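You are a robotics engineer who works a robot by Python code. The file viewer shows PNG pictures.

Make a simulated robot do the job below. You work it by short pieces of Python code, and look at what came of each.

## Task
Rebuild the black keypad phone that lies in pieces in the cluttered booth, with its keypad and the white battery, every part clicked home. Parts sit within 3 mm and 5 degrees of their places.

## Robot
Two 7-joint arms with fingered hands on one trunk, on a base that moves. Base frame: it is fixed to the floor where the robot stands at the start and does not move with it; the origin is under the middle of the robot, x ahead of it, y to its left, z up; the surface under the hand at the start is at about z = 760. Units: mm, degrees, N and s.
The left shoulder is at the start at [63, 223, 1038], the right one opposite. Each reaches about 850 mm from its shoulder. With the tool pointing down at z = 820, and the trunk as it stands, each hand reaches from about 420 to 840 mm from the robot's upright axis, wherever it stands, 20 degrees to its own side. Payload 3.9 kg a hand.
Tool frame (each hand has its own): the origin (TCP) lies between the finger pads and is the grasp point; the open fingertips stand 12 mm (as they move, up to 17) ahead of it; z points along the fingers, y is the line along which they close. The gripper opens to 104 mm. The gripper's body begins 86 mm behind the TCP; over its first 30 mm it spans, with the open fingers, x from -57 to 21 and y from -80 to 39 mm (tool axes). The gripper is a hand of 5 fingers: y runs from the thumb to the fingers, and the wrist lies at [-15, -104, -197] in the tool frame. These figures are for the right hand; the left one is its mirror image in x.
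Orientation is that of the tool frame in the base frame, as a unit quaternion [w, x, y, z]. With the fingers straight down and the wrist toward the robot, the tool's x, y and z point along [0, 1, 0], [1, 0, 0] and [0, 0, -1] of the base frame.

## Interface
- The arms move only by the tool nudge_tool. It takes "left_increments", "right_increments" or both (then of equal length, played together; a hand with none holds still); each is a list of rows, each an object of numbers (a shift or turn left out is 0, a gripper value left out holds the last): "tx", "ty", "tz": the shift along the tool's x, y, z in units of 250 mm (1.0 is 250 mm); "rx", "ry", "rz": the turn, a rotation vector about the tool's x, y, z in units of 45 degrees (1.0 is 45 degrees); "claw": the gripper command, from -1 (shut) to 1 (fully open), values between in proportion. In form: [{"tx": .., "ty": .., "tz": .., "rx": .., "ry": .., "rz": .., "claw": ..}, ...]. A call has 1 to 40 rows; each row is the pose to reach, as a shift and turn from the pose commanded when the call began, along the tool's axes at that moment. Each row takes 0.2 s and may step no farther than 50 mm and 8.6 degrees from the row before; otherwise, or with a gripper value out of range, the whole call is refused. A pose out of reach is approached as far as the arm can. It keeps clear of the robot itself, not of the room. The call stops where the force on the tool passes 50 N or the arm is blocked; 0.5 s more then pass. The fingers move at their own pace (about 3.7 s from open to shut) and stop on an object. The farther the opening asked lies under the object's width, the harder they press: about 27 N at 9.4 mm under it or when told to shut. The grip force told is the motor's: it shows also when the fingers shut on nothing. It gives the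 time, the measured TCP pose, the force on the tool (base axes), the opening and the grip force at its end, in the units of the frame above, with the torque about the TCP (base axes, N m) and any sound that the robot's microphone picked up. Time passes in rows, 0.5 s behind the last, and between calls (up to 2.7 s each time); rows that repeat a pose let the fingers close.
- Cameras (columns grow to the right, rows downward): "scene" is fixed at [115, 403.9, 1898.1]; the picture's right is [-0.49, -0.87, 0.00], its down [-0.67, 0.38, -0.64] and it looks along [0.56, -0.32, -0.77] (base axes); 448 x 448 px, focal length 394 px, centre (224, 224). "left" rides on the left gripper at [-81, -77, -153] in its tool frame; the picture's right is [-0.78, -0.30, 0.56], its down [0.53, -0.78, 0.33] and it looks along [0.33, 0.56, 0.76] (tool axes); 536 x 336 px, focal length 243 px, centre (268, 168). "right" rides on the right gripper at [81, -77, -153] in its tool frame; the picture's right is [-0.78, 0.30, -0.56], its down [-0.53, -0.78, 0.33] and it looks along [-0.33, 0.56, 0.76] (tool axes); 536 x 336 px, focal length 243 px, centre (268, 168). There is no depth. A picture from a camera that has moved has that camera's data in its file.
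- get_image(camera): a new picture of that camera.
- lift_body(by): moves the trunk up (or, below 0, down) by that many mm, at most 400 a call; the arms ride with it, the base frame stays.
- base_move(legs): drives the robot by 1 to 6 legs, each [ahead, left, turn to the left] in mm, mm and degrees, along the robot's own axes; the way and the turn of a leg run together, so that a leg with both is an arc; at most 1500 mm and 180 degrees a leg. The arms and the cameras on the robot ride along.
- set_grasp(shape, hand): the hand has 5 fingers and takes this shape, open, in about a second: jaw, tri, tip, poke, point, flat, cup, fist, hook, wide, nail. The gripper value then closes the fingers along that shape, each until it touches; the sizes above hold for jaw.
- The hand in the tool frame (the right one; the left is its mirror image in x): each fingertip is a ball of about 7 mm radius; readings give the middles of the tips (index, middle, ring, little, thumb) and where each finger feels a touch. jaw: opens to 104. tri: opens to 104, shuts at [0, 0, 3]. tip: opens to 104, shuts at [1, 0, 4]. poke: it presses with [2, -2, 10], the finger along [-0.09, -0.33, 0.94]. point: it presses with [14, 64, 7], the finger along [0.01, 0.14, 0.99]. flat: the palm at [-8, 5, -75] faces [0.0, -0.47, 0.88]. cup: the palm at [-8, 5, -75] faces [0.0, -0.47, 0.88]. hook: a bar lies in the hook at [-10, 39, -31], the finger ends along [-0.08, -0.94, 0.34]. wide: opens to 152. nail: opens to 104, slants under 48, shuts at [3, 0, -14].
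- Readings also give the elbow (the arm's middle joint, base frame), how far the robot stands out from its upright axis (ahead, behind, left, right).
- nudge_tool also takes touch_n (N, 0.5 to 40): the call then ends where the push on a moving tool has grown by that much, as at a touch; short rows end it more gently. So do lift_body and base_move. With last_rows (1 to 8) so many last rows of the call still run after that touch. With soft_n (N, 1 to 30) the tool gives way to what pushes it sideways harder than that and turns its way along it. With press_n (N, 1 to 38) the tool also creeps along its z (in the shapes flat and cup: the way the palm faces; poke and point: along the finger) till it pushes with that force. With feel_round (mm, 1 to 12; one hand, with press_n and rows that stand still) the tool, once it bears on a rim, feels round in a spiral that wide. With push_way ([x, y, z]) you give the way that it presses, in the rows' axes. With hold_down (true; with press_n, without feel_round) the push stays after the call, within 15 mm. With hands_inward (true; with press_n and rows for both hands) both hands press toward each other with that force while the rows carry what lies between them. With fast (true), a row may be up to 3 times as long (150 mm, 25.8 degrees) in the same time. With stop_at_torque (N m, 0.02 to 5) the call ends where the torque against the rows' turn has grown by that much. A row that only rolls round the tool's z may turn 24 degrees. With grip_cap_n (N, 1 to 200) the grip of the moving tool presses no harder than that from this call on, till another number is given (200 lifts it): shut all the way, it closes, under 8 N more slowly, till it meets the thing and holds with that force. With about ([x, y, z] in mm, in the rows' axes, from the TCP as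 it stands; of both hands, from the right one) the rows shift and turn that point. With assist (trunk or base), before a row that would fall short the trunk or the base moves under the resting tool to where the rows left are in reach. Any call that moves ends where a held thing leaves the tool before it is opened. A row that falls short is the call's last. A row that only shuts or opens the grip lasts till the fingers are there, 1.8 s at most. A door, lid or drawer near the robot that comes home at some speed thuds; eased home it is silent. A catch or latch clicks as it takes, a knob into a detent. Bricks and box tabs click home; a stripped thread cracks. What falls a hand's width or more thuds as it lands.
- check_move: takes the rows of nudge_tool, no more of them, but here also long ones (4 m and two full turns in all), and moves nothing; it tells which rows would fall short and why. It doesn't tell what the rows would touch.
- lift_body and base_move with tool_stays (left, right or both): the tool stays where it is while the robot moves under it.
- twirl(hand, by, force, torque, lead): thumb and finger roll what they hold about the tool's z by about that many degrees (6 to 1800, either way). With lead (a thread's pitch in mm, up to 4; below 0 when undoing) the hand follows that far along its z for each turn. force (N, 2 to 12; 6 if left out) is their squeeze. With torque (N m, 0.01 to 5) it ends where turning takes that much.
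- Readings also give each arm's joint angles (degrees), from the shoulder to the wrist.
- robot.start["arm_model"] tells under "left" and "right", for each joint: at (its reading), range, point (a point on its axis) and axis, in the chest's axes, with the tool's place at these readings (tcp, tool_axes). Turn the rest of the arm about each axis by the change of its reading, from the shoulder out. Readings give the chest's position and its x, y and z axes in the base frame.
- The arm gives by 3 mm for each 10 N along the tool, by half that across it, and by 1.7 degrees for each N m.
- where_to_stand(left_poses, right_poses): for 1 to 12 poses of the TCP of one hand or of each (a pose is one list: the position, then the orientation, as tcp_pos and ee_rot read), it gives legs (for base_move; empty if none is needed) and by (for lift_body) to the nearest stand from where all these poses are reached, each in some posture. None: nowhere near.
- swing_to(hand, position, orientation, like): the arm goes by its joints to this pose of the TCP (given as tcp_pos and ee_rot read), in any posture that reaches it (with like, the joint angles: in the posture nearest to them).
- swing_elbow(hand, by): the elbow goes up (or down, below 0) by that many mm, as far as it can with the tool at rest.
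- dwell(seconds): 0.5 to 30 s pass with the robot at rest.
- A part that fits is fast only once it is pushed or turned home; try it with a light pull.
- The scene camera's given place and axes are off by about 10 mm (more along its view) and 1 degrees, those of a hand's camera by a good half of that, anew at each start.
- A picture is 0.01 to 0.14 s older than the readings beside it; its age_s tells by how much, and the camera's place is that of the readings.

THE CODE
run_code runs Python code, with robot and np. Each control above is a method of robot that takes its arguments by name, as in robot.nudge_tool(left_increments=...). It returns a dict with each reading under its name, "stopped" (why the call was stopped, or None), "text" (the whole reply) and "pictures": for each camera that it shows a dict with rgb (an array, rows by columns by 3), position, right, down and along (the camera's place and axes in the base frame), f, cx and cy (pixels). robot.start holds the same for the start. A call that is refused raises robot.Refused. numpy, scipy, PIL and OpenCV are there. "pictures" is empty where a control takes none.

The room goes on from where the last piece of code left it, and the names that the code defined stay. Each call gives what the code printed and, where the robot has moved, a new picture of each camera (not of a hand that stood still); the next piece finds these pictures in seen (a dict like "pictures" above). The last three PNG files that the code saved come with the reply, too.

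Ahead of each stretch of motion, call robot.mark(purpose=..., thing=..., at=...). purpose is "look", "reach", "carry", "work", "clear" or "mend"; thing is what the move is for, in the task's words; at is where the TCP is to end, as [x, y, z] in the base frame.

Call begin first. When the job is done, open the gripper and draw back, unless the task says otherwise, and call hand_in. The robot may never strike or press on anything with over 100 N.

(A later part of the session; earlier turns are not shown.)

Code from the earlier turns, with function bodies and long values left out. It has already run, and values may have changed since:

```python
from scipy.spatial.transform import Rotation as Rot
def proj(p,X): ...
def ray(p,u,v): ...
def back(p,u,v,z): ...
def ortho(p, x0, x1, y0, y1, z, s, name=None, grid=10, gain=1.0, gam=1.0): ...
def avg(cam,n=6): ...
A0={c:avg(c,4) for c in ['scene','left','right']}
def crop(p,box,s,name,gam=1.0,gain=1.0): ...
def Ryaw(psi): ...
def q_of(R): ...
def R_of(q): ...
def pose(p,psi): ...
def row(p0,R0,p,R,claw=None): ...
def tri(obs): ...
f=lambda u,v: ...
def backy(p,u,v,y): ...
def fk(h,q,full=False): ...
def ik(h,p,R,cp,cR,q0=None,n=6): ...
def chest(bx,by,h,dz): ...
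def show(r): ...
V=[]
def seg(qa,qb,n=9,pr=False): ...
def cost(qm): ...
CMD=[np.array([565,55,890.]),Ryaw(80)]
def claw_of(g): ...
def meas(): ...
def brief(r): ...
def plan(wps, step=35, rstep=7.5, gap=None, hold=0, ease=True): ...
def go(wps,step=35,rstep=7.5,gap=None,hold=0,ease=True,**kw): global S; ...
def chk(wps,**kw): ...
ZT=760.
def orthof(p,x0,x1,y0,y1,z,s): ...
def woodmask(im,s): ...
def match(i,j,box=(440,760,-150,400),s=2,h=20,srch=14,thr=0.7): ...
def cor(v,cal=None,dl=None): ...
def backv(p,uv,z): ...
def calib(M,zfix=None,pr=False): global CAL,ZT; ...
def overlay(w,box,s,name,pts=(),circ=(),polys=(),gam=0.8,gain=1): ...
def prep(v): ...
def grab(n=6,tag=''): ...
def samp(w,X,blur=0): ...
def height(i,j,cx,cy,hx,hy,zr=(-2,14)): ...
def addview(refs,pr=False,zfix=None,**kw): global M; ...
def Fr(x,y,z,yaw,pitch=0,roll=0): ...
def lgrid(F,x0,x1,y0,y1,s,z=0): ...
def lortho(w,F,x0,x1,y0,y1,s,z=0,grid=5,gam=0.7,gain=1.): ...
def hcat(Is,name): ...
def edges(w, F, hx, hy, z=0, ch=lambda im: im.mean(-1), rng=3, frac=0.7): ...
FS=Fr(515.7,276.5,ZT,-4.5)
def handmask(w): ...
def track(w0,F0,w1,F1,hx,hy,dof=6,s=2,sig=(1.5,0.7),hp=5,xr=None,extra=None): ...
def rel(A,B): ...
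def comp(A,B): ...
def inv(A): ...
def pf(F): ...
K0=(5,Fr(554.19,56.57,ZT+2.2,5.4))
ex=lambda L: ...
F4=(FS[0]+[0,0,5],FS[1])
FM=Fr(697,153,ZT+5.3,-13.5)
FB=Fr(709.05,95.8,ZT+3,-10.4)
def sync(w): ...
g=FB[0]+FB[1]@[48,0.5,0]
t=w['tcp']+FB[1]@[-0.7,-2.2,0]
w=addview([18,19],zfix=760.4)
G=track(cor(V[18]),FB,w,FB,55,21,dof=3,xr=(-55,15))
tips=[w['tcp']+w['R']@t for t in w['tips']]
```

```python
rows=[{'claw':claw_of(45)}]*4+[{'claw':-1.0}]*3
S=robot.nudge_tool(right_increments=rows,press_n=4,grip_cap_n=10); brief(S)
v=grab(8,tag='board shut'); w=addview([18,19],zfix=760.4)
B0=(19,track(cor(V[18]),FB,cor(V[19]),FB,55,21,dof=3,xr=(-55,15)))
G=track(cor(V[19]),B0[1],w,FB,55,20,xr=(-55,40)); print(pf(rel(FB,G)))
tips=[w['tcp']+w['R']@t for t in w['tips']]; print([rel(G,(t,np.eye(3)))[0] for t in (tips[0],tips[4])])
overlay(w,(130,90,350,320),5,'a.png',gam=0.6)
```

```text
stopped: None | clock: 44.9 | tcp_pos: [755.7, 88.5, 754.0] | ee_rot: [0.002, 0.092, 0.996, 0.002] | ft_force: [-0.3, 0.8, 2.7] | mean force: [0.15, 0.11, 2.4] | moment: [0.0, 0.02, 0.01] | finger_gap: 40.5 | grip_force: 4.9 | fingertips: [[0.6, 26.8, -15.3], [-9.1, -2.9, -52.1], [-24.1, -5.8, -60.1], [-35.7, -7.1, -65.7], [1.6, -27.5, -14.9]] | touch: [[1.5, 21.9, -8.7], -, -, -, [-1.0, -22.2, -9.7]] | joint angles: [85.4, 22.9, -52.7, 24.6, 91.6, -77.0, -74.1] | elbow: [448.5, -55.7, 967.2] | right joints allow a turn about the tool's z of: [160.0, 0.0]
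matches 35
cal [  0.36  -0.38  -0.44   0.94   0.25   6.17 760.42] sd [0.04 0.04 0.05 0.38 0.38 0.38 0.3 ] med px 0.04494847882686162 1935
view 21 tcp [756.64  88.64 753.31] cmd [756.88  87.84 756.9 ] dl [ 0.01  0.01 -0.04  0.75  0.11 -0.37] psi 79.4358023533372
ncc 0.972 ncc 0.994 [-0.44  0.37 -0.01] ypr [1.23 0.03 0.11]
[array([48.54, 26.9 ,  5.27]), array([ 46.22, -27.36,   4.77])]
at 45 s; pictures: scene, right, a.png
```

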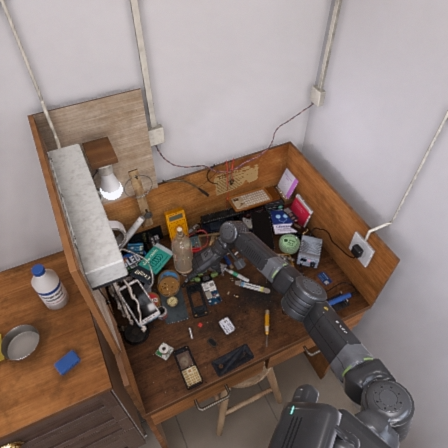

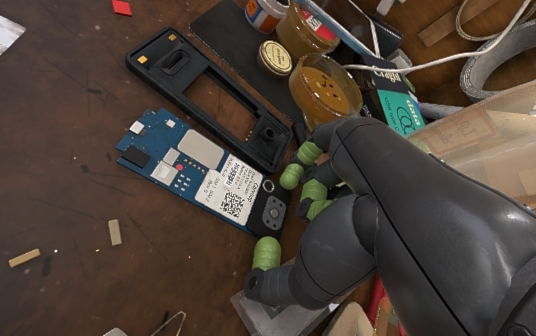

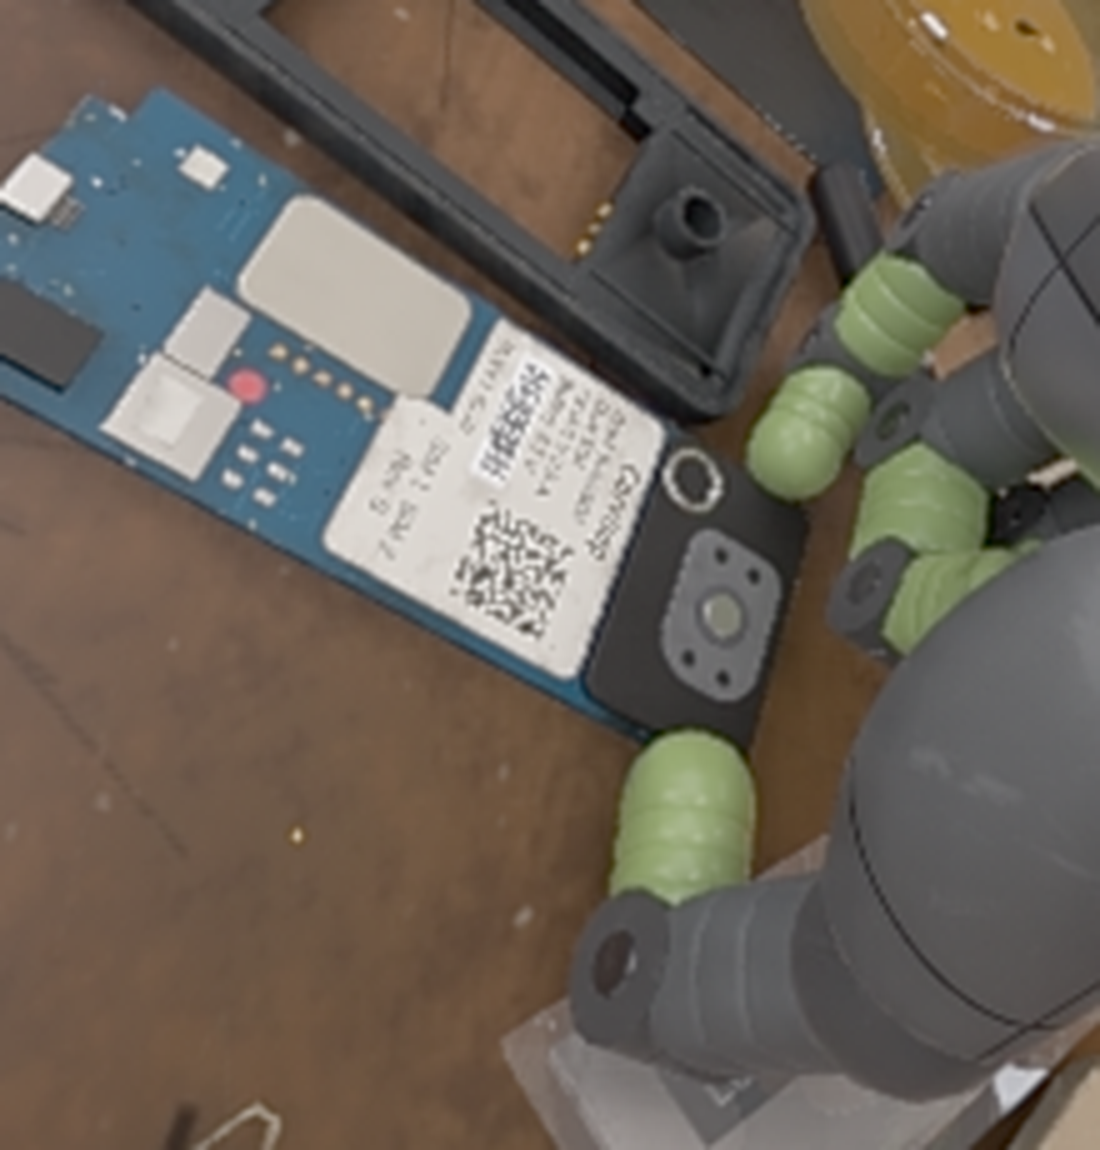

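```python
sync(w)
robot.mark(purpose='carry',thing='main board',at=[563,273,785])
go([([756.4,88.4,769.5],79.5,8)],ease=False)
v=grab(8,tag='board lift'); w=addview([18,19],zfix=760.4)
best=None
for pit in (0,-4,-8):
    F=comp((FB[0]+FB[1]@[48,1,15.5],FB[1]),comp(Fr(0,0,0,1,pit),Fr(-48,0,0,0)))
    G=track(cor(V[19]),B0[1],w,F,55,20,xr=(-55,40)); print(pf(rel(FB,G)))
overlay(w,(100,90,350,320),4,'a.png',gam=0.6)
```

```text
stopped: None | clock: 46.0 | tcp_pos: [755.5, 86.6, 766.7] | ee_rot: [-0.004, 0.093, 0.996, -0.002] | ft_force: [0.8, -0.8, -0.1] | moment: [0.01, 0.0, 0.03] | finger_gap: 37.5 | grip_force: 10.2 | fingertips: [[2.3, 26.1, -14.1], [-9.5, -3.1, -56.6], [-25.7, -4.7, -63.0], [-36.1, -5.8, -68.8], [1.5, -28.3, -13.7]] | touch: [[-4.0, 21.8, -8.0], -, -, -, [-3.0, -21.7, -7.5]] | joint angles: [86.5, 23.4, -52.7, 25.5, 91.2, -78.7, -72.4] | elbow: [448.0, -56.1, 973.8] | right joints allow a turn about the tool's z of: [160.0, 0.0]
matches 40
cal [  0.35  -0.38  -0.43   0.95   0.19   6.17 760.42] sd [0.04 0.04 0.05 0.37 0.38 0.38 0.3 ] med px 0.04556040918787323 1975
view 22 tcp [755.69  86.98 767.14] cmd [756.4  88.4 769.5] dl [-0.02  0.04  0.03  0.29  0.72  0.35] psi 79.40068923334285
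ncc 0.99 [-1.08 -1.06  6.49] ypr [ 0.61 -6.45 -0.27]
ncc 0.99 [-1.08 -1.06  6.49] ypr [ 0.61 -6.45 -0.28]
ncc 0.99 [-1.08 -1.06  6.49] ypr [ 0.61 -6.45 -0.28]
at 46 s; pictures: scene, right, a.png
```

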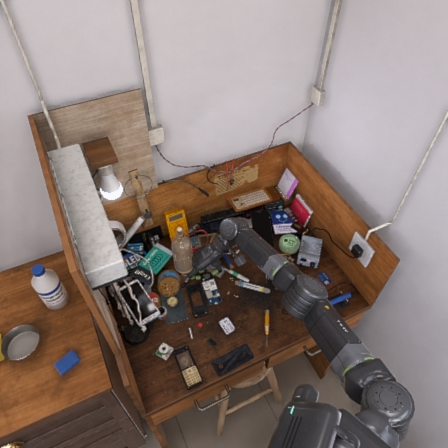

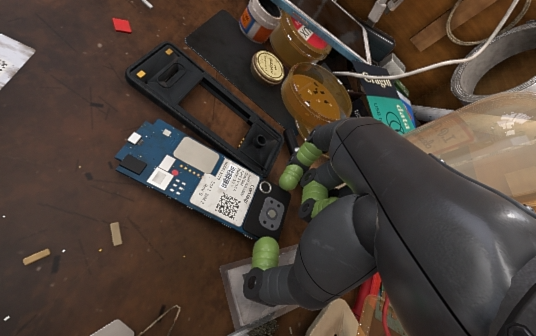

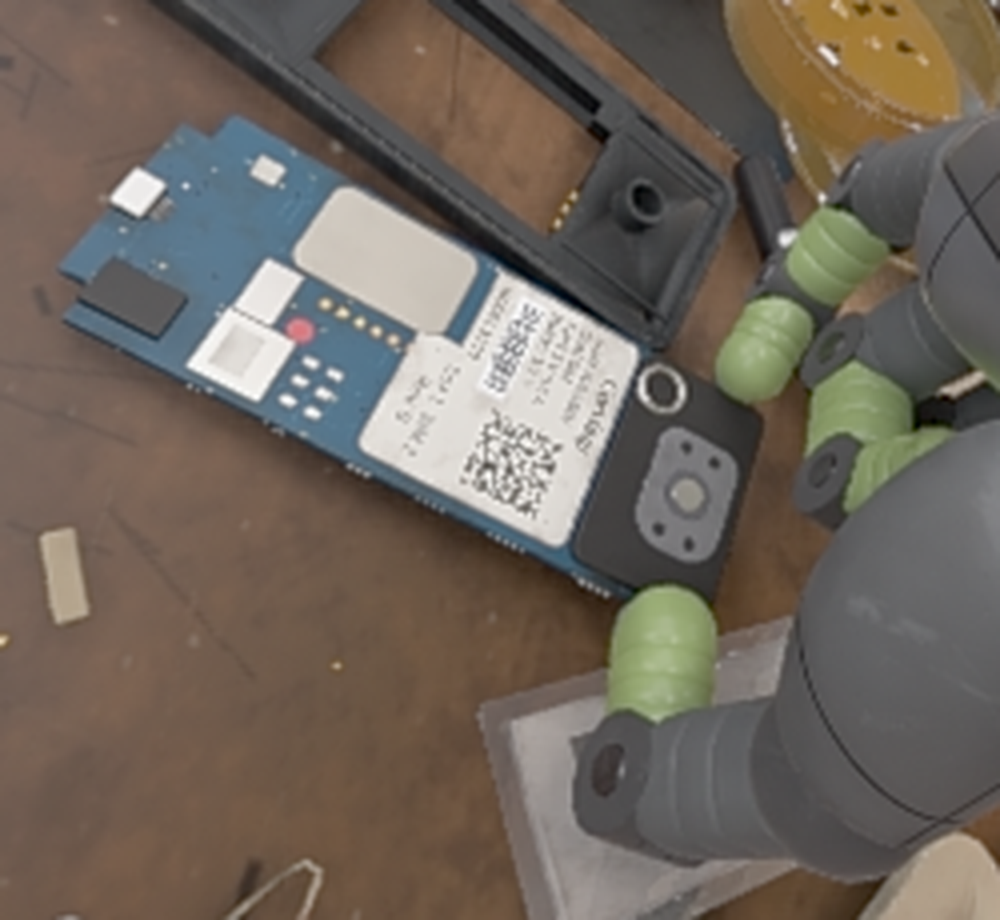

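```python
hcat([ortho(cor(V[k]),600,800,-20,150,ZT,4,None,grid=20,gam=0.6) for k in (0,22)],'a.png')
```

```text
at 46 s; pictures: a.png
```

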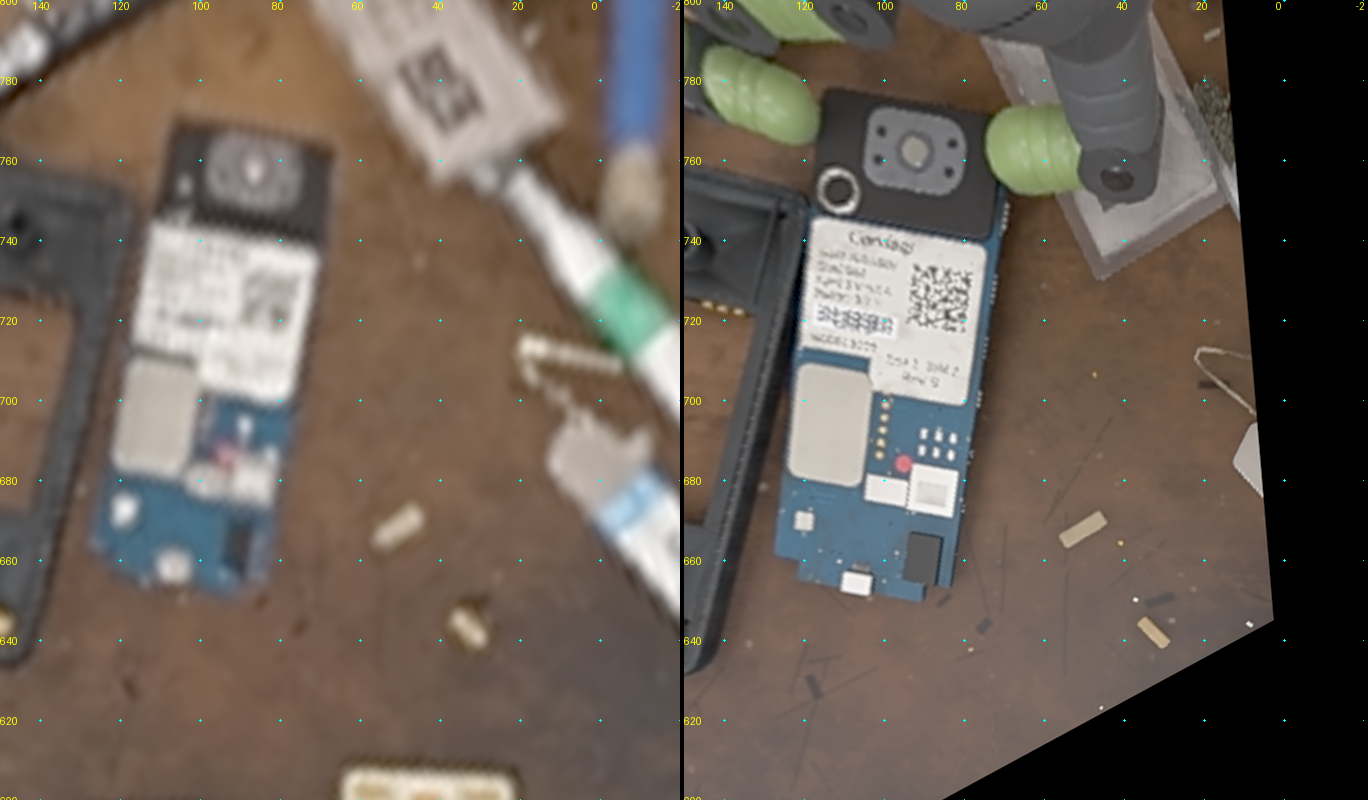

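```python
hcat([ortho(cor(V[k]),700,850,-10,100,ZT+1,2.5,None,grid=20,gam=0.6) for k in (0,1,18,19,22)],'a.png')
s2=avg('scene',4)
hcat([crop(p,(110,190,300,400),3.5,'tmp.jpg',0.7) for p in (A0['scene'],s2)],'b.png')
hcat([ortho(p,700,850,-10,130,ZT+1,3,None,grid=20,gam=0.6) for p in (A0['left'],A0['scene'],s2)],'c.png')
```

```text
at 46 s; pictures: a.png, b.png, c.png
```

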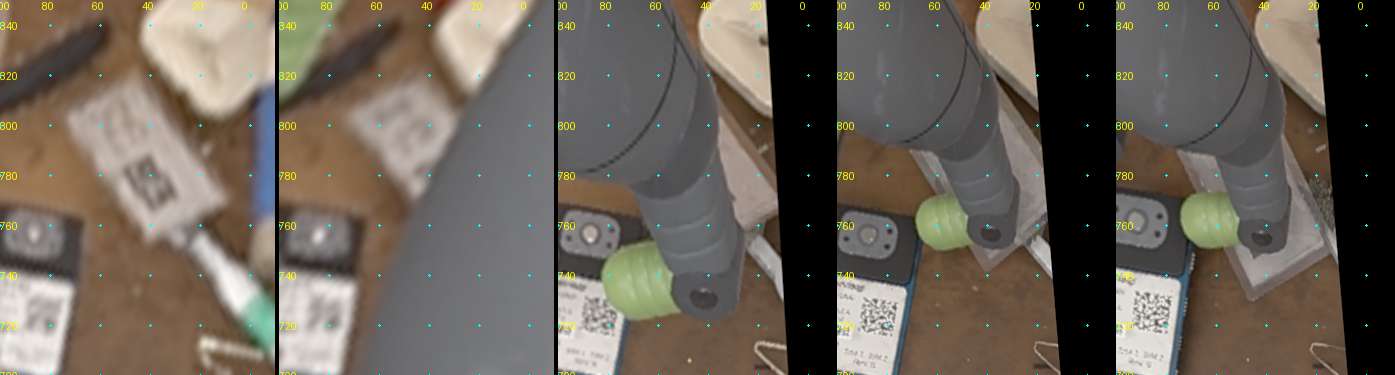

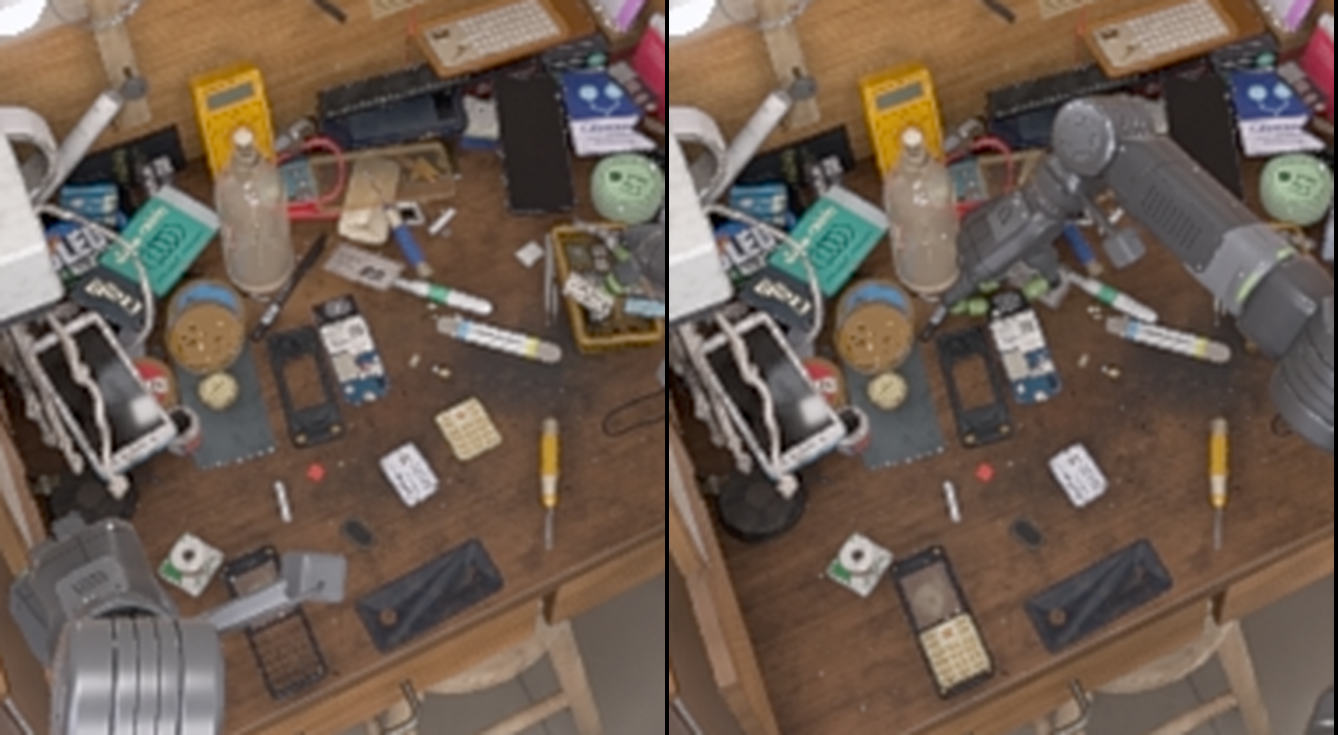

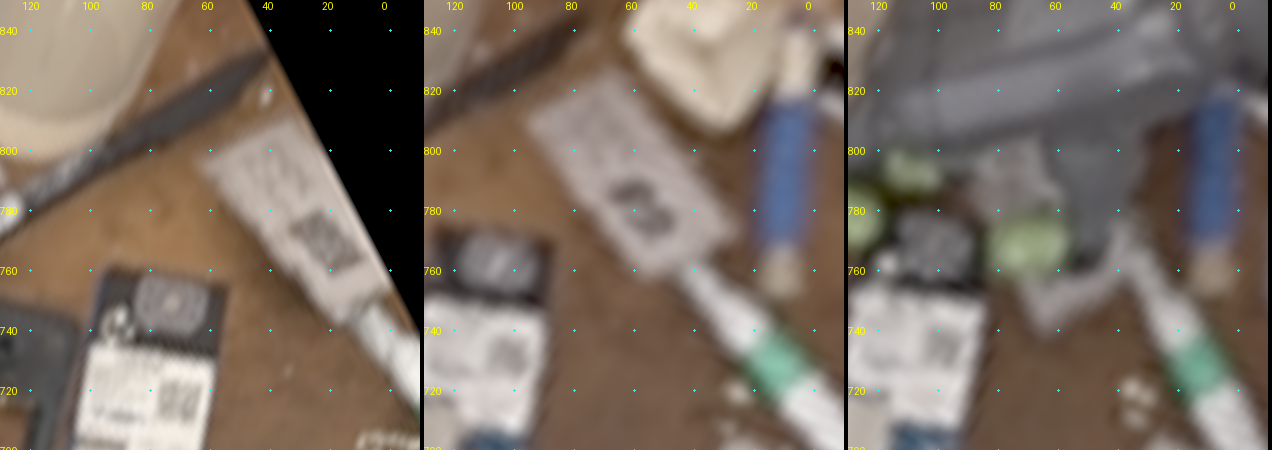

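```python
sync(w)
robot.mark(purpose='carry',thing='main board',at=[708,76,755])
go([([735,85,766],79.5,12),([712,77,762],79.5,12),([708,76,755],79.5,5)])
robot.mark(purpose='reach',thing='main board',at=[661,84,756])
go([(CMD[0],CMD[1])],gap=48)
v=grab(8,tag='board slid'); w=addview([18,19],zfix=760.4)
G=track(cor(V[19]),B0[1],w,Fr(660,84,ZT+3,-9.8),55,20,xr=(-55,40),sig=(2.5,1.5,.7)); print(pf(G))
ortho(w,580,770,10,170,ZT+1,5,'a.png',grid=10,gam=0.6)
```

```text
stopped: None | clock: 47.9 | tcp_pos: [707.4, 77.6, 755.2] | ee_rot: [0.001, 0.092, 0.996, 0.001] | ft_force: [0.3, 0.3, -0.5] | moment: [-0.01, 0.04, 0.01] | finger_gap: 37.6 | grip_force: 10.0 | fingertips: [[1.8, 25.6, -13.4], [-9.1, -3.0, -57.7], [-24.4, -3.4, -65.6], [-36.8, -4.5, -70.3], [2.4, -28.4, -14.6]] | touch: [[-1.3, 22.1, -8.2], -, -, -, [-1.6, -22.5, -7.0]] | joint angles: [75.2, 36.5, -50.8, 55.7, 91.2, -75.8, -58.8] | elbow: [419.1, -130.7, 931.7] | right joints allow a turn about the tool's z of: [180.0, -30.0]
stopped: None | clock: 49.2 | tcp_pos: [707.6, 77.7, 755.4] | ee_rot: [0.002, 0.092, 0.996, 0.001] | ft_force: [0.1, -0.5, 0.3] | mean force: [0.02, -0.11, -0.04] | moment: [0.0, 0.03, 0.0] | finger_gap: 48.7 | grip_force: 0.1 | fingertips: [[0.3, 31.5, -13.6], [-8.8, -5.1, -48.5], [-24.8, -6.6, -57.2], [-37.6, -6.9, -64.2], [1.4, -32.1, -13.6]] | joint angles: [75.2, 36.5, -50.8, 55.7, 91.2, -75.8, -58.8] | elbow: [419.1, -130.7, 931.7] | right joints allow a turn about the tool's z of: [180.0, -30.0]
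matches 33
cal [  0.36  -0.4   -0.45   0.99   0.24   6.19 760.42] sd [0.04 0.04 0.05 0.37 0.38 0.37 0.3 ] med px 0.045967977052007634 2008
view 23 tcp [707.7   76.05 755.42] cmd [708.  76. 755.] dl [-0.06  0.08  0.02 -0.19 -1.56 -0.04] psi 79.47405206128684
ncc 0.994 [659.45  83.93 763.38] ypr [-10.     0.15   0.17]
at 49 s; pictures: scene, right, a.png
```

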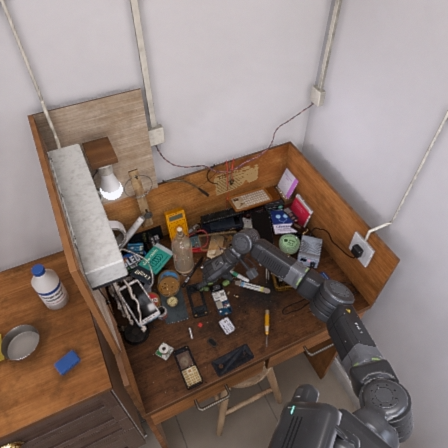

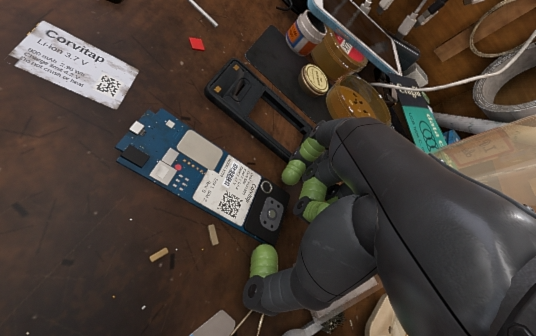

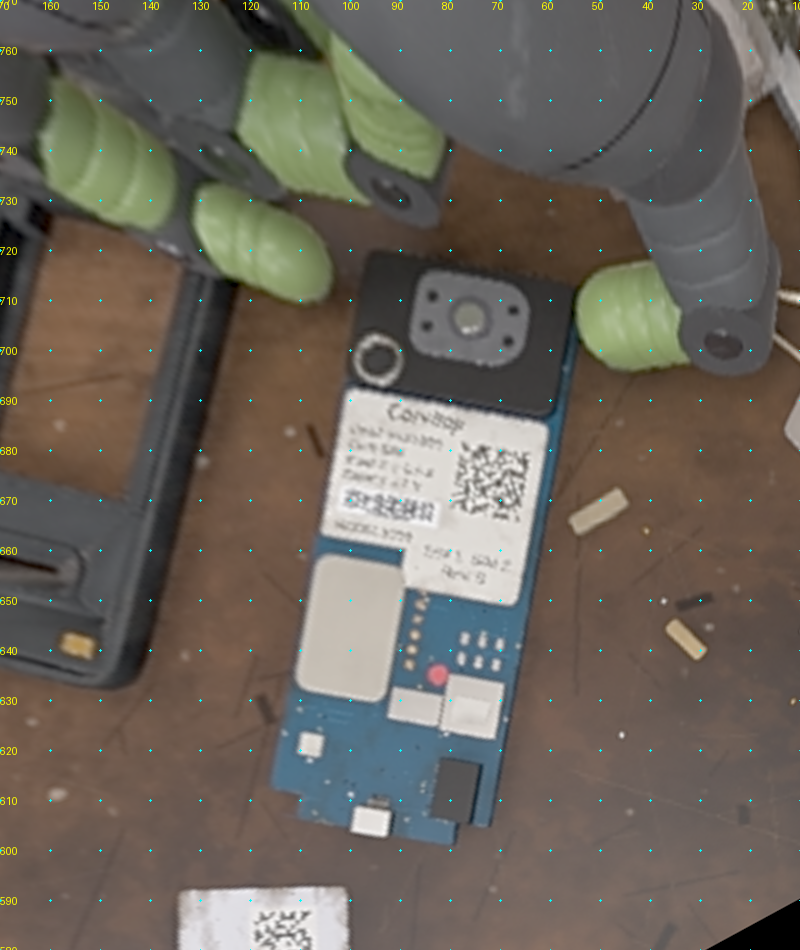

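```python
FB2=G
go([([702,77,760],79.6,8),([666,83,761],80,18),([659.6,84,759],80,6)])
go([([659.6,84,755.5],80,3.5)],hold=3,press_n=3,ease=False)
v=grab(8,tag='board mid down'); w=addview([18,23],zfix=760.4)
tips=[w['tcp']+w['R']@t for t in w['tips']]; print([rel(FB2,(t,np.eye(3)))[0] for t in (tips[0],tips[4])])
```

```text
stopped: None | clock: 50.8 | tcp_pos: [661.1, 84.5, 761.2] | ee_rot: [0.003, 0.088, 0.996, 0.0] | ft_force: [0.0, 1.1, -0.8] | moment: [0.05, 0.0, 0.0] | finger_gap: 48.7 | grip_force: 0.1 | fingertips: [[1.4, 31.4, -13.5], [-8.8, -5.1, -48.5], [-24.8, -6.3, -55.0], [-36.3, -8.5, -62.3], [1.4, -32.1, -13.6]] | joint angles: [70.6, 43.8, -51.7, 73.3, 91.9, -73.0, -49.2] | elbow: [392.6, -173.1, 923.9] | right joints allow a turn about the tool's z of: [220.0, -60.0]
stopped: None | clock: 51.7 | tcp_pos: [661.1, 84.4, 755.4] | ee_rot: [0.003, 0.088, 0.996, 0.0] | ft_force: [0.7, -0.2, 2.3] | mean force: [0.1, 0.02, 1.3] | moment: [0.0, 0.01, 0.0] | finger_gap: 48.5 | grip_force: 0.0 | fingertips: [[1.4, 31.4, -13.5], [-8.8, -5.1, -48.5], [-24.8, -6.3, -55.0], [-36.3, -8.5, -62.3], [0.6, -32.6, -13.9]] | touch: [[3.4, 29.1, -5.7], -, -, -, [-2.7, -27.4, -6.0]] | joint angles: [70.0, 43.5, -51.7, 72.9, 91.8, -72.5, -49.7] | elbow: [389.7, -172.7, 918.8] | right joints allow a turn about the tool's z of: [220.0, -60.0]
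matches 108
cal [  0.36  -0.4   -0.45   0.97   0.27   6.22 760.42] sd [0.04 0.04 0.05 0.37 0.38 0.37 0.3 ] med px 0.04536520253450947 2116
view 24 tcp [660.69  83.53 754.15] cmd [659.6  84.  755.4] dl [ 0.06  0.06  0.   -0.14 -0.12 -0.6 ] psi 79.93864789379039
[array([-0.14, 31.23,  4.18]), array([  0.58, -32.77,   4.76])]
at 52 s; pictures: scene, right
```

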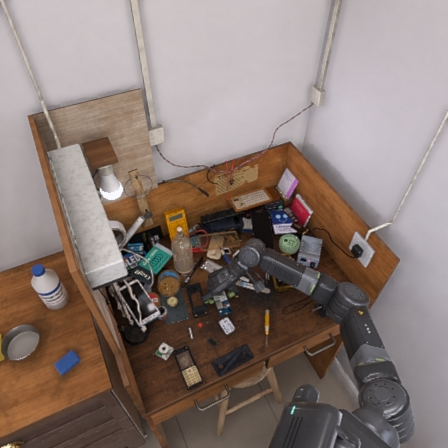

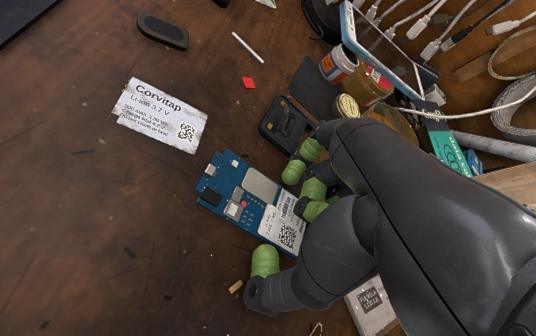

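```python
S=robot.nudge_tool(right_increments=[{'claw':-1.0}]*3,press_n=3,grip_cap_n=10); brief(S)
v=grab(8,tag='board mid shut'); w=addview([23,24],zfix=760.4); sync(w)
robot.mark(purpose='carry',thing='main board',at=[517,276.5,780])
go([([660,84,779],80,8)],ease=False)
v=grab(8,tag='board lifted'); w=addview([23,24],zfix=760.4)
G=track(cor(V[19]),B0[1],w,Fr(658.5,84,w['tcp'][2]+9.8,-10),55,20,xr=(-55,20),sig=(2.5,1.5,.7)); print(pf(G))
H=rel((w['tcp'],w['R']),G); print(H[0])
ortho(w,580,850,-20,170,ZT+1,4,'a.png',grid=20,gam=0.6)
```

```text
stopped: None | clock: 53.0 | tcp_pos: [660.4, 84.3, 752.4] | ee_rot: [0.002, 0.088, 0.996, 0.001] | ft_force: [-1.1, -0.2, 3.0] | mean force: [-0.33, 0.49, 2.91] | moment: [0.07, -0.04, 0.01] | finger_gap: 40.5 | grip_force: 4.9 | fingertips: [[1.2, 26.9, -14.6], [-8.6, -4.0, -52.5], [-24.9, -6.5, -60.6], [-36.2, -6.8, -66.3], [1.5, -27.4, -15.3]] | touch: [[0.4, 23.0, -8.9], -, -, -, [-1.3, -22.2, -9.3]] | joint angles: [69.9, 43.5, -51.7, 72.7, 91.8, -72.5, -49.9] | elbow: [389.7, -172.7, 918.8] | right joints allow a turn about the tool's z of: [220.0, -60.0]
matches 114
cal [  0.37  -0.4   -0.45   0.97   0.28   6.23 760.42] sd [0.04 0.04 0.05 0.37 0.38 0.37 0.3 ] med px 0.04430203110227686 2230
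view 25 tcp [660.68  83.97 753.14] cmd [659.6  84.  755.4] dl [-0.02  0.03  0.07  0.09 -0.44 -0.06] psi 79.95204652253074
stopped: None | clock: 54.3 | tcp_pos: [660.7, 83.2, 778.7] | ee_rot: [0.001, 0.084, 0.996, -0.001] | ft_force: [0.7, 0.4, -0.2] | moment: [-0.01, 0.0, -0.02] | finger_gap: 37.5 | grip_force: 9.8 | fingertips: [[1.3, 25.9, -13.4], [-9.1, -3.0, -57.1], [-25.5, -5.2, -64.4], [-37.3, -6.0, -69.1], [1.5, -27.4, -15.3]] | touch: [[-3.3, 21.6, -7.2], -, -, -, [-2.8, -21.8, -7.2]] | joint angles: [72.1, 43.8, -51.0, 73.6, 92.2, -75.2, -48.5] | elbow: [398.5, -168.5, 928.4] | right joints allow a turn about the tool's z of: [220.0, -60.0]
matches 109
cal [  0.37  -0.4   -0.45   0.96   0.31   6.24 760.42] sd [0.04 0.04 0.05 0.37 0.38 0.37 0.3 ] med px 0.04334883227575348 2339
view 26 tcp [660.88  83.46 777.72] cmd [660.  84. 779.] dl [ 0.07  0.01  0.02 -0.15  0.1  -0.68] psi 80.4375327689626
ncc 0.964 [659.94  83.41 786.11] ypr [-9.61 -3.99 -1.57]
[ 0.9  -0.21 -8.4 ]
at 54 s; pictures: scene, right, a.png
```

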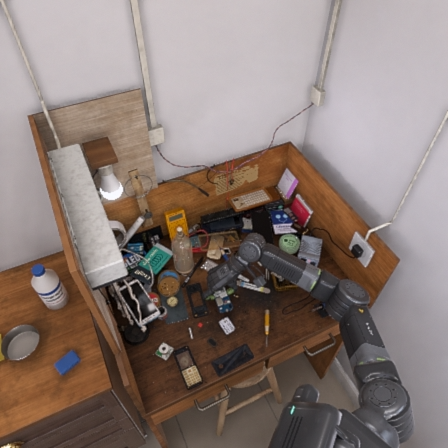

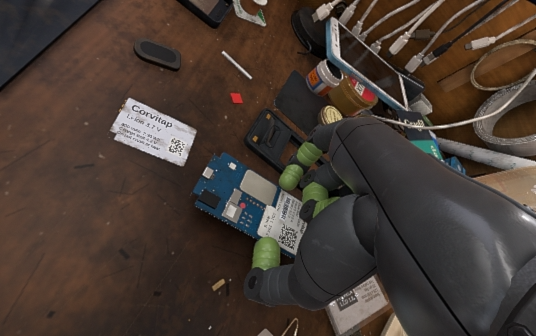

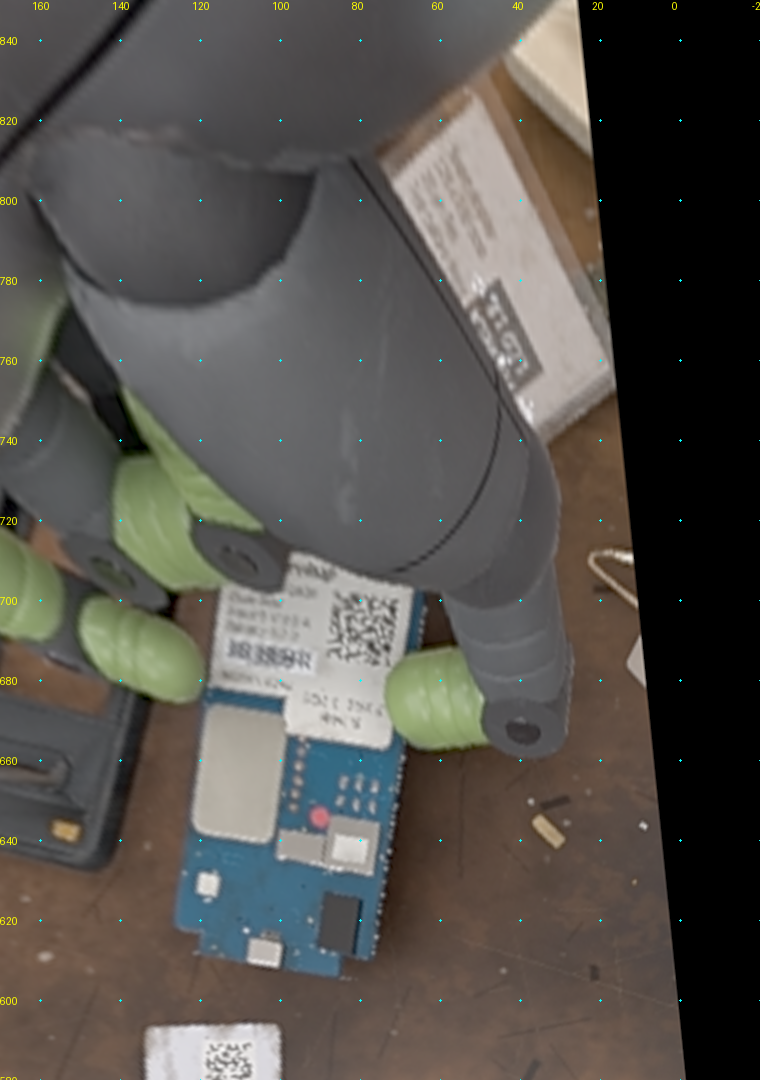

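```python
sync(w)
go([([648,100,792],80.5,20),([527,263,792],85,30),([517.2,276.4,781],85.5,12)])
v=grab(8,tag='board over shell'); w=addview([1,10,17],zfix=760.4)
def trackheld(T0,w,H,hx,hy,xr,tries=(0,)):
    out=None
    for dp in tries:
        G=track(cor(V[T0[0]]),T0[1],w,comp(comp((w['tcp'],w['R']),H),Fr(0,0,0,0,dp)),hx,hy,xr=xr,sig=(2.5,1.5,.7)); print('in shell',pf(rel(FS,G)))
        out=out or G
    return out,rel((w['tcp'],w['R']),out)
G,H=trackheld(B0,w,H,55,20,(-55,20),(0,-5))
crop(w,(150,90,350,320),5,'a.png',0.6,1.1)
```

```text
stopped: None | clock: 57.0 | tcp_pos: [518.0, 278.3, 781.3] | ee_rot: [-0.003, 0.044, 0.999, -0.001] | ft_force: [0.2, 0.9, -0.4] | moment: [-0.01, 0.04, -0.04] | finger_gap: 37.2 | grip_force: 9.8 | fingertips: [[1.3, 25.9, -13.4], [-8.9, -2.0, -57.9], [-24.8, -4.1, -65.1], [-37.4, -5.9, -70.3], [1.5, -27.4, -15.3]] | touch: [[-3.0, 21.8, -6.4], -, -, -, [-2.0, -21.6, -6.8]] | joint angles: [70.9, 30.5, -60.1, 100.2, 74.9, -70.5, -13.2] | elbow: [415.9, -99.4, 903.0] | right joints allow a turn about the tool's z of: [170.0, -160.0]
matches 73
cal [  0.37  -0.4   -0.45   0.95   0.3    6.21 760.42] sd [0.04 0.03 0.04 0.37 0.37 0.37 0.3 ] med px 0.043181627983387205 2412
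view 27 tcp [517.66 278.45 781.71] cmd [517.2 276.4 781. ] dl [ 0.03  0.03 -0.02 -0.23 -0.01  0.5 ] psi 85.01575447122552
ncc 0.977 in shell [ 0.83  1.74 29.99] ypr [-0.59 -3.62 -1.69]
ncc 0.977 in shell [ 0.84  1.74 29.98] ypr [-0.6  -3.65 -1.7 ]
at 57 s; pictures: scene, right, a.png
```

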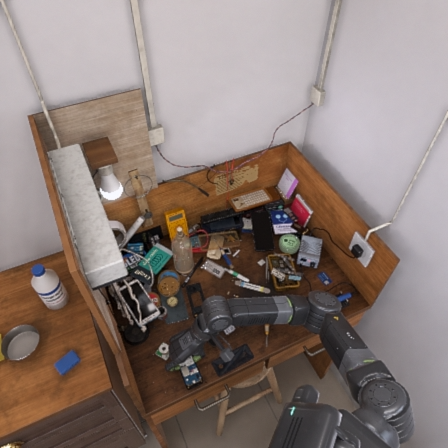

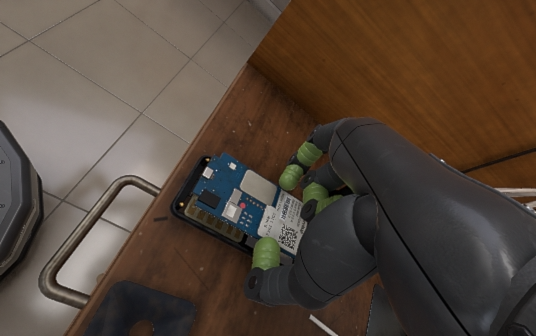

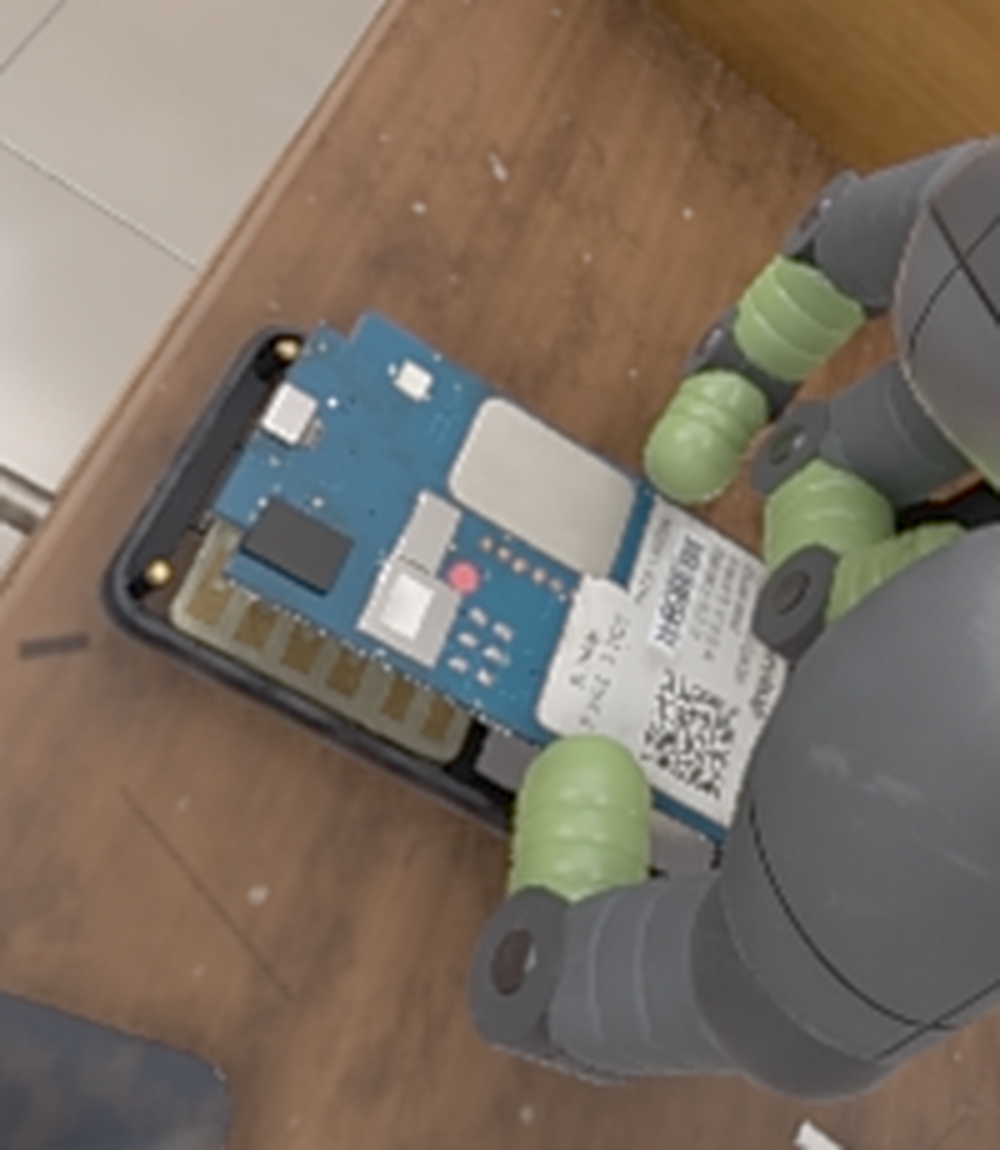

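```python
def blob(w,X,r=3):
    u=proj(w,X); im=np.array(w['rgb'],float); g=im[...,0]+im[...,1]-im[...,2]
    for it in range(4):
        x0,y0=int(u[0])-r,int(u[1])-r; p_=g[y0:y0+2*r+1,x0:x0+2*r+1]; 
        yy,xx=np.mgrid[y0:y0+2*r+1,x0:x0+2*r+1]+.5; k=np.hypot(xx-u[0],yy-u[1])<r
        p_=np.clip(p_-(0.55*p_[k].max()+0.45*np.min(p_[k])),0,None)*k
        u=np.array([(xx*p_).sum(),(yy*p_).sum()])/p_.sum()
    return u
for L_,ks in [([-56.3,19.3,10.5],(1,3,10,12,14,17,27)),([-56.3,-19.3,10.5],(3,10,14,17,27)),([56,19.3,2.5],(1,3,17)),([56,-19.3,2.5],(1,17))]:
    obs=[(cor(V[k]),*blob(cor(V[k]),FS[0]+FS[1]@L_,2 if k<4 else 3)) for k in ks]
    X,e=tri(obs); print(rel(FS,(X,np.eye(3)))[0],np.abs(e).max())
    print('   per view',[(k,rel(FS,(back(*o,X[2]),np.eye(3)))[0][:2].round(1).tolist()) for k,o in zip(ks,obs)])
for k in (1,17): edges(cor(V[k]),comp(FS,Fr(24,0,1.2,0)),23.2,18.8,rng=2)
hcat([lortho(cor(V[19]),B0[1],-62,62,-28,28,8,z=-0.3,gam=0.55,gain=1.2),lortho(w,G,-62,62,-28,28,8,z=-0.3,gam=0.55,gain=1.2),lortho(w,FS,-62,62,-28,28,8,z=8.3,gam=0.5,gain=1.5)],'a.png')
```

```text
[-55.95  19.62  11.84] 0.5
   per view [(1, [-56.0, 19.4]), (3, [-55.8, 19.5]), (10, [-56.2, 19.1]), (12, [-56.2, 19.5]), (14, [-56.1, 19.8]), (17, [-55.7, 20.1]), (27, [-55.8, 19.9])]
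[-55.7  -18.18  11.52] 1.1
   per view [(3, [-55.9, -18.7]), (10, [-56.0, -18.8]), (14, [-54.9, -17.8]), (17, [-55.8, -17.9]), (27, [-55.8, -17.9])]
[56.34 19.32  2.29] 0.1
   per view [(1, [56.3, 19.4]), (3, [56.3, 19.4]), (17, [56.4, 19.2])]
[ 55.   -19.31   4.09] 0.2
   per view [(1, [55.2, -19.4]), (17, [54.7, -19.3])]
edges [[22.85, -0.0], [-23.55, -0.0], [18.95, 0.0], [-18.65, 0.0]] centre [539.29 274.79 761.62] size 46.4 37.6
edges [[22.81, -0.73], [-23.35, -0.0], [18.84, -0.5], [-18.33, -0.55]] centre [539.38 274.89 761.62] size 46.16 37.17
at 57 s; pictures: a.png
```

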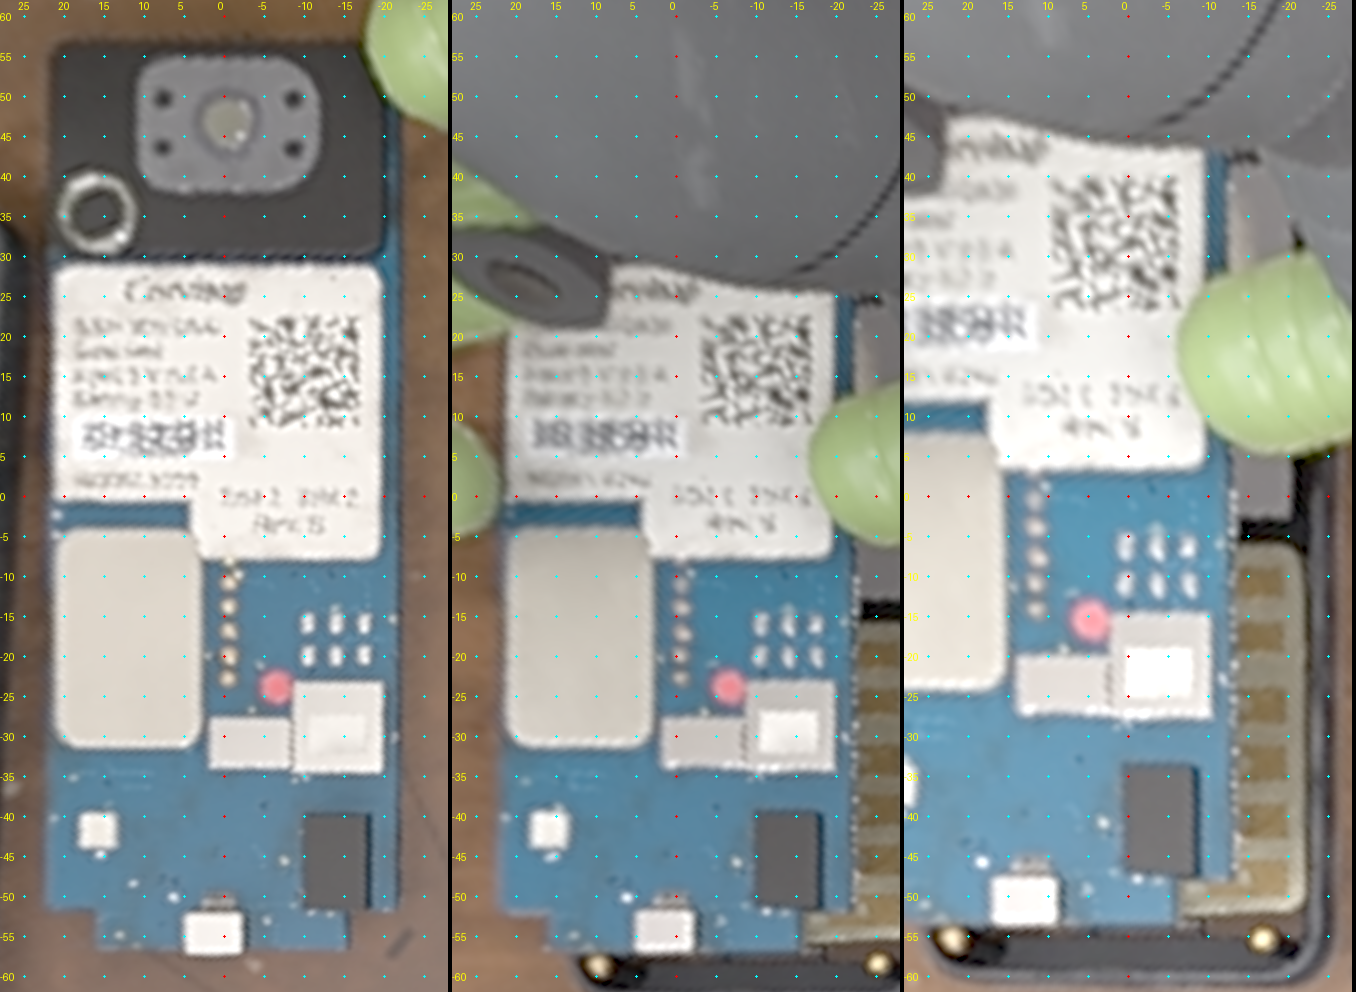

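```python
FS=comp(FS,Fr(0,0.5,0,-0.5)); dB=Fr(0,0.3,0,-0.2); B0=(19,comp(B0[1],dB)); G=comp(G,dB); H=rel((w['tcp'],w['R']),G)
def aim(G,H,x,y,z,yaw=0,level=(1,1)):
    e=Rot.from_matrix(rel(FS,G)[1]).as_euler('ZYX',degrees=True)
    return comp(comp(FS,Fr(x,y,z,yaw,e[1]*level[0],e[2]*level[1])),inv(H))
sync(w); T_=aim(G,H,0,0,16); print(T_[0])
go([(T_[0],T_[1],5)],ease=False)
v=grab(8,tag='board near'); w=addview([10,17,27],zfix=760.4)
G,H=trackheld(B0,w,H,55,20,(-55,20))
crop(w,(150,90,350,320),5,'a.png',0.6,1.1)
```

```text
[516.71 276.99 767.73]
stopped: None | clock: 58.0 | tcp_pos: [517.1, 274.6, 768.4] | ee_rot: [-0.002, 0.039, 0.999, 0.0] | ft_force: [0.0, 0.0, -0.6] | moment: [0.0, -0.01, 0.01] | finger_gap: 37.2 | grip_force: 10.0 | fingertips: [[1.3, 25.9, -13.4], [-8.9, -2.0, -57.9], [-24.8, -4.1, -65.1], [-37.4, -5.9, -70.3], [1.5, -27.4, -15.3]] | touch: [[-3.1, 22.0, -8.3], -, -, -, [-2.0, -21.8, -6.3]] | joint angles: [69.4, 31.0, -60.5, 99.8, 74.6, -69.4, -14.8] | elbow: [412.3, -105.7, 898.0] | right joints allow a turn about the tool's z of: [170.0, -160.0]
matches 69
cal [  0.37  -0.4   -0.45   0.96   0.3    6.22 760.42] sd [0.04 0.03 0.04 0.37 0.37 0.36 0.3 ] med px 0.042592363240538236 2481
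view 28 tcp [517.17 275.18 767.88] cmd [516.71 276.99 767.73] dl [-0.03  0.03  0.01  0.14  0.04 -0.15] psi 85.55780732222969
ncc 0.951 in shell [ 1.   -1.35 15.48] ypr [ 0.21 -2.54 -1.58]
at 58 s; pictures: scene, right, a.png
```

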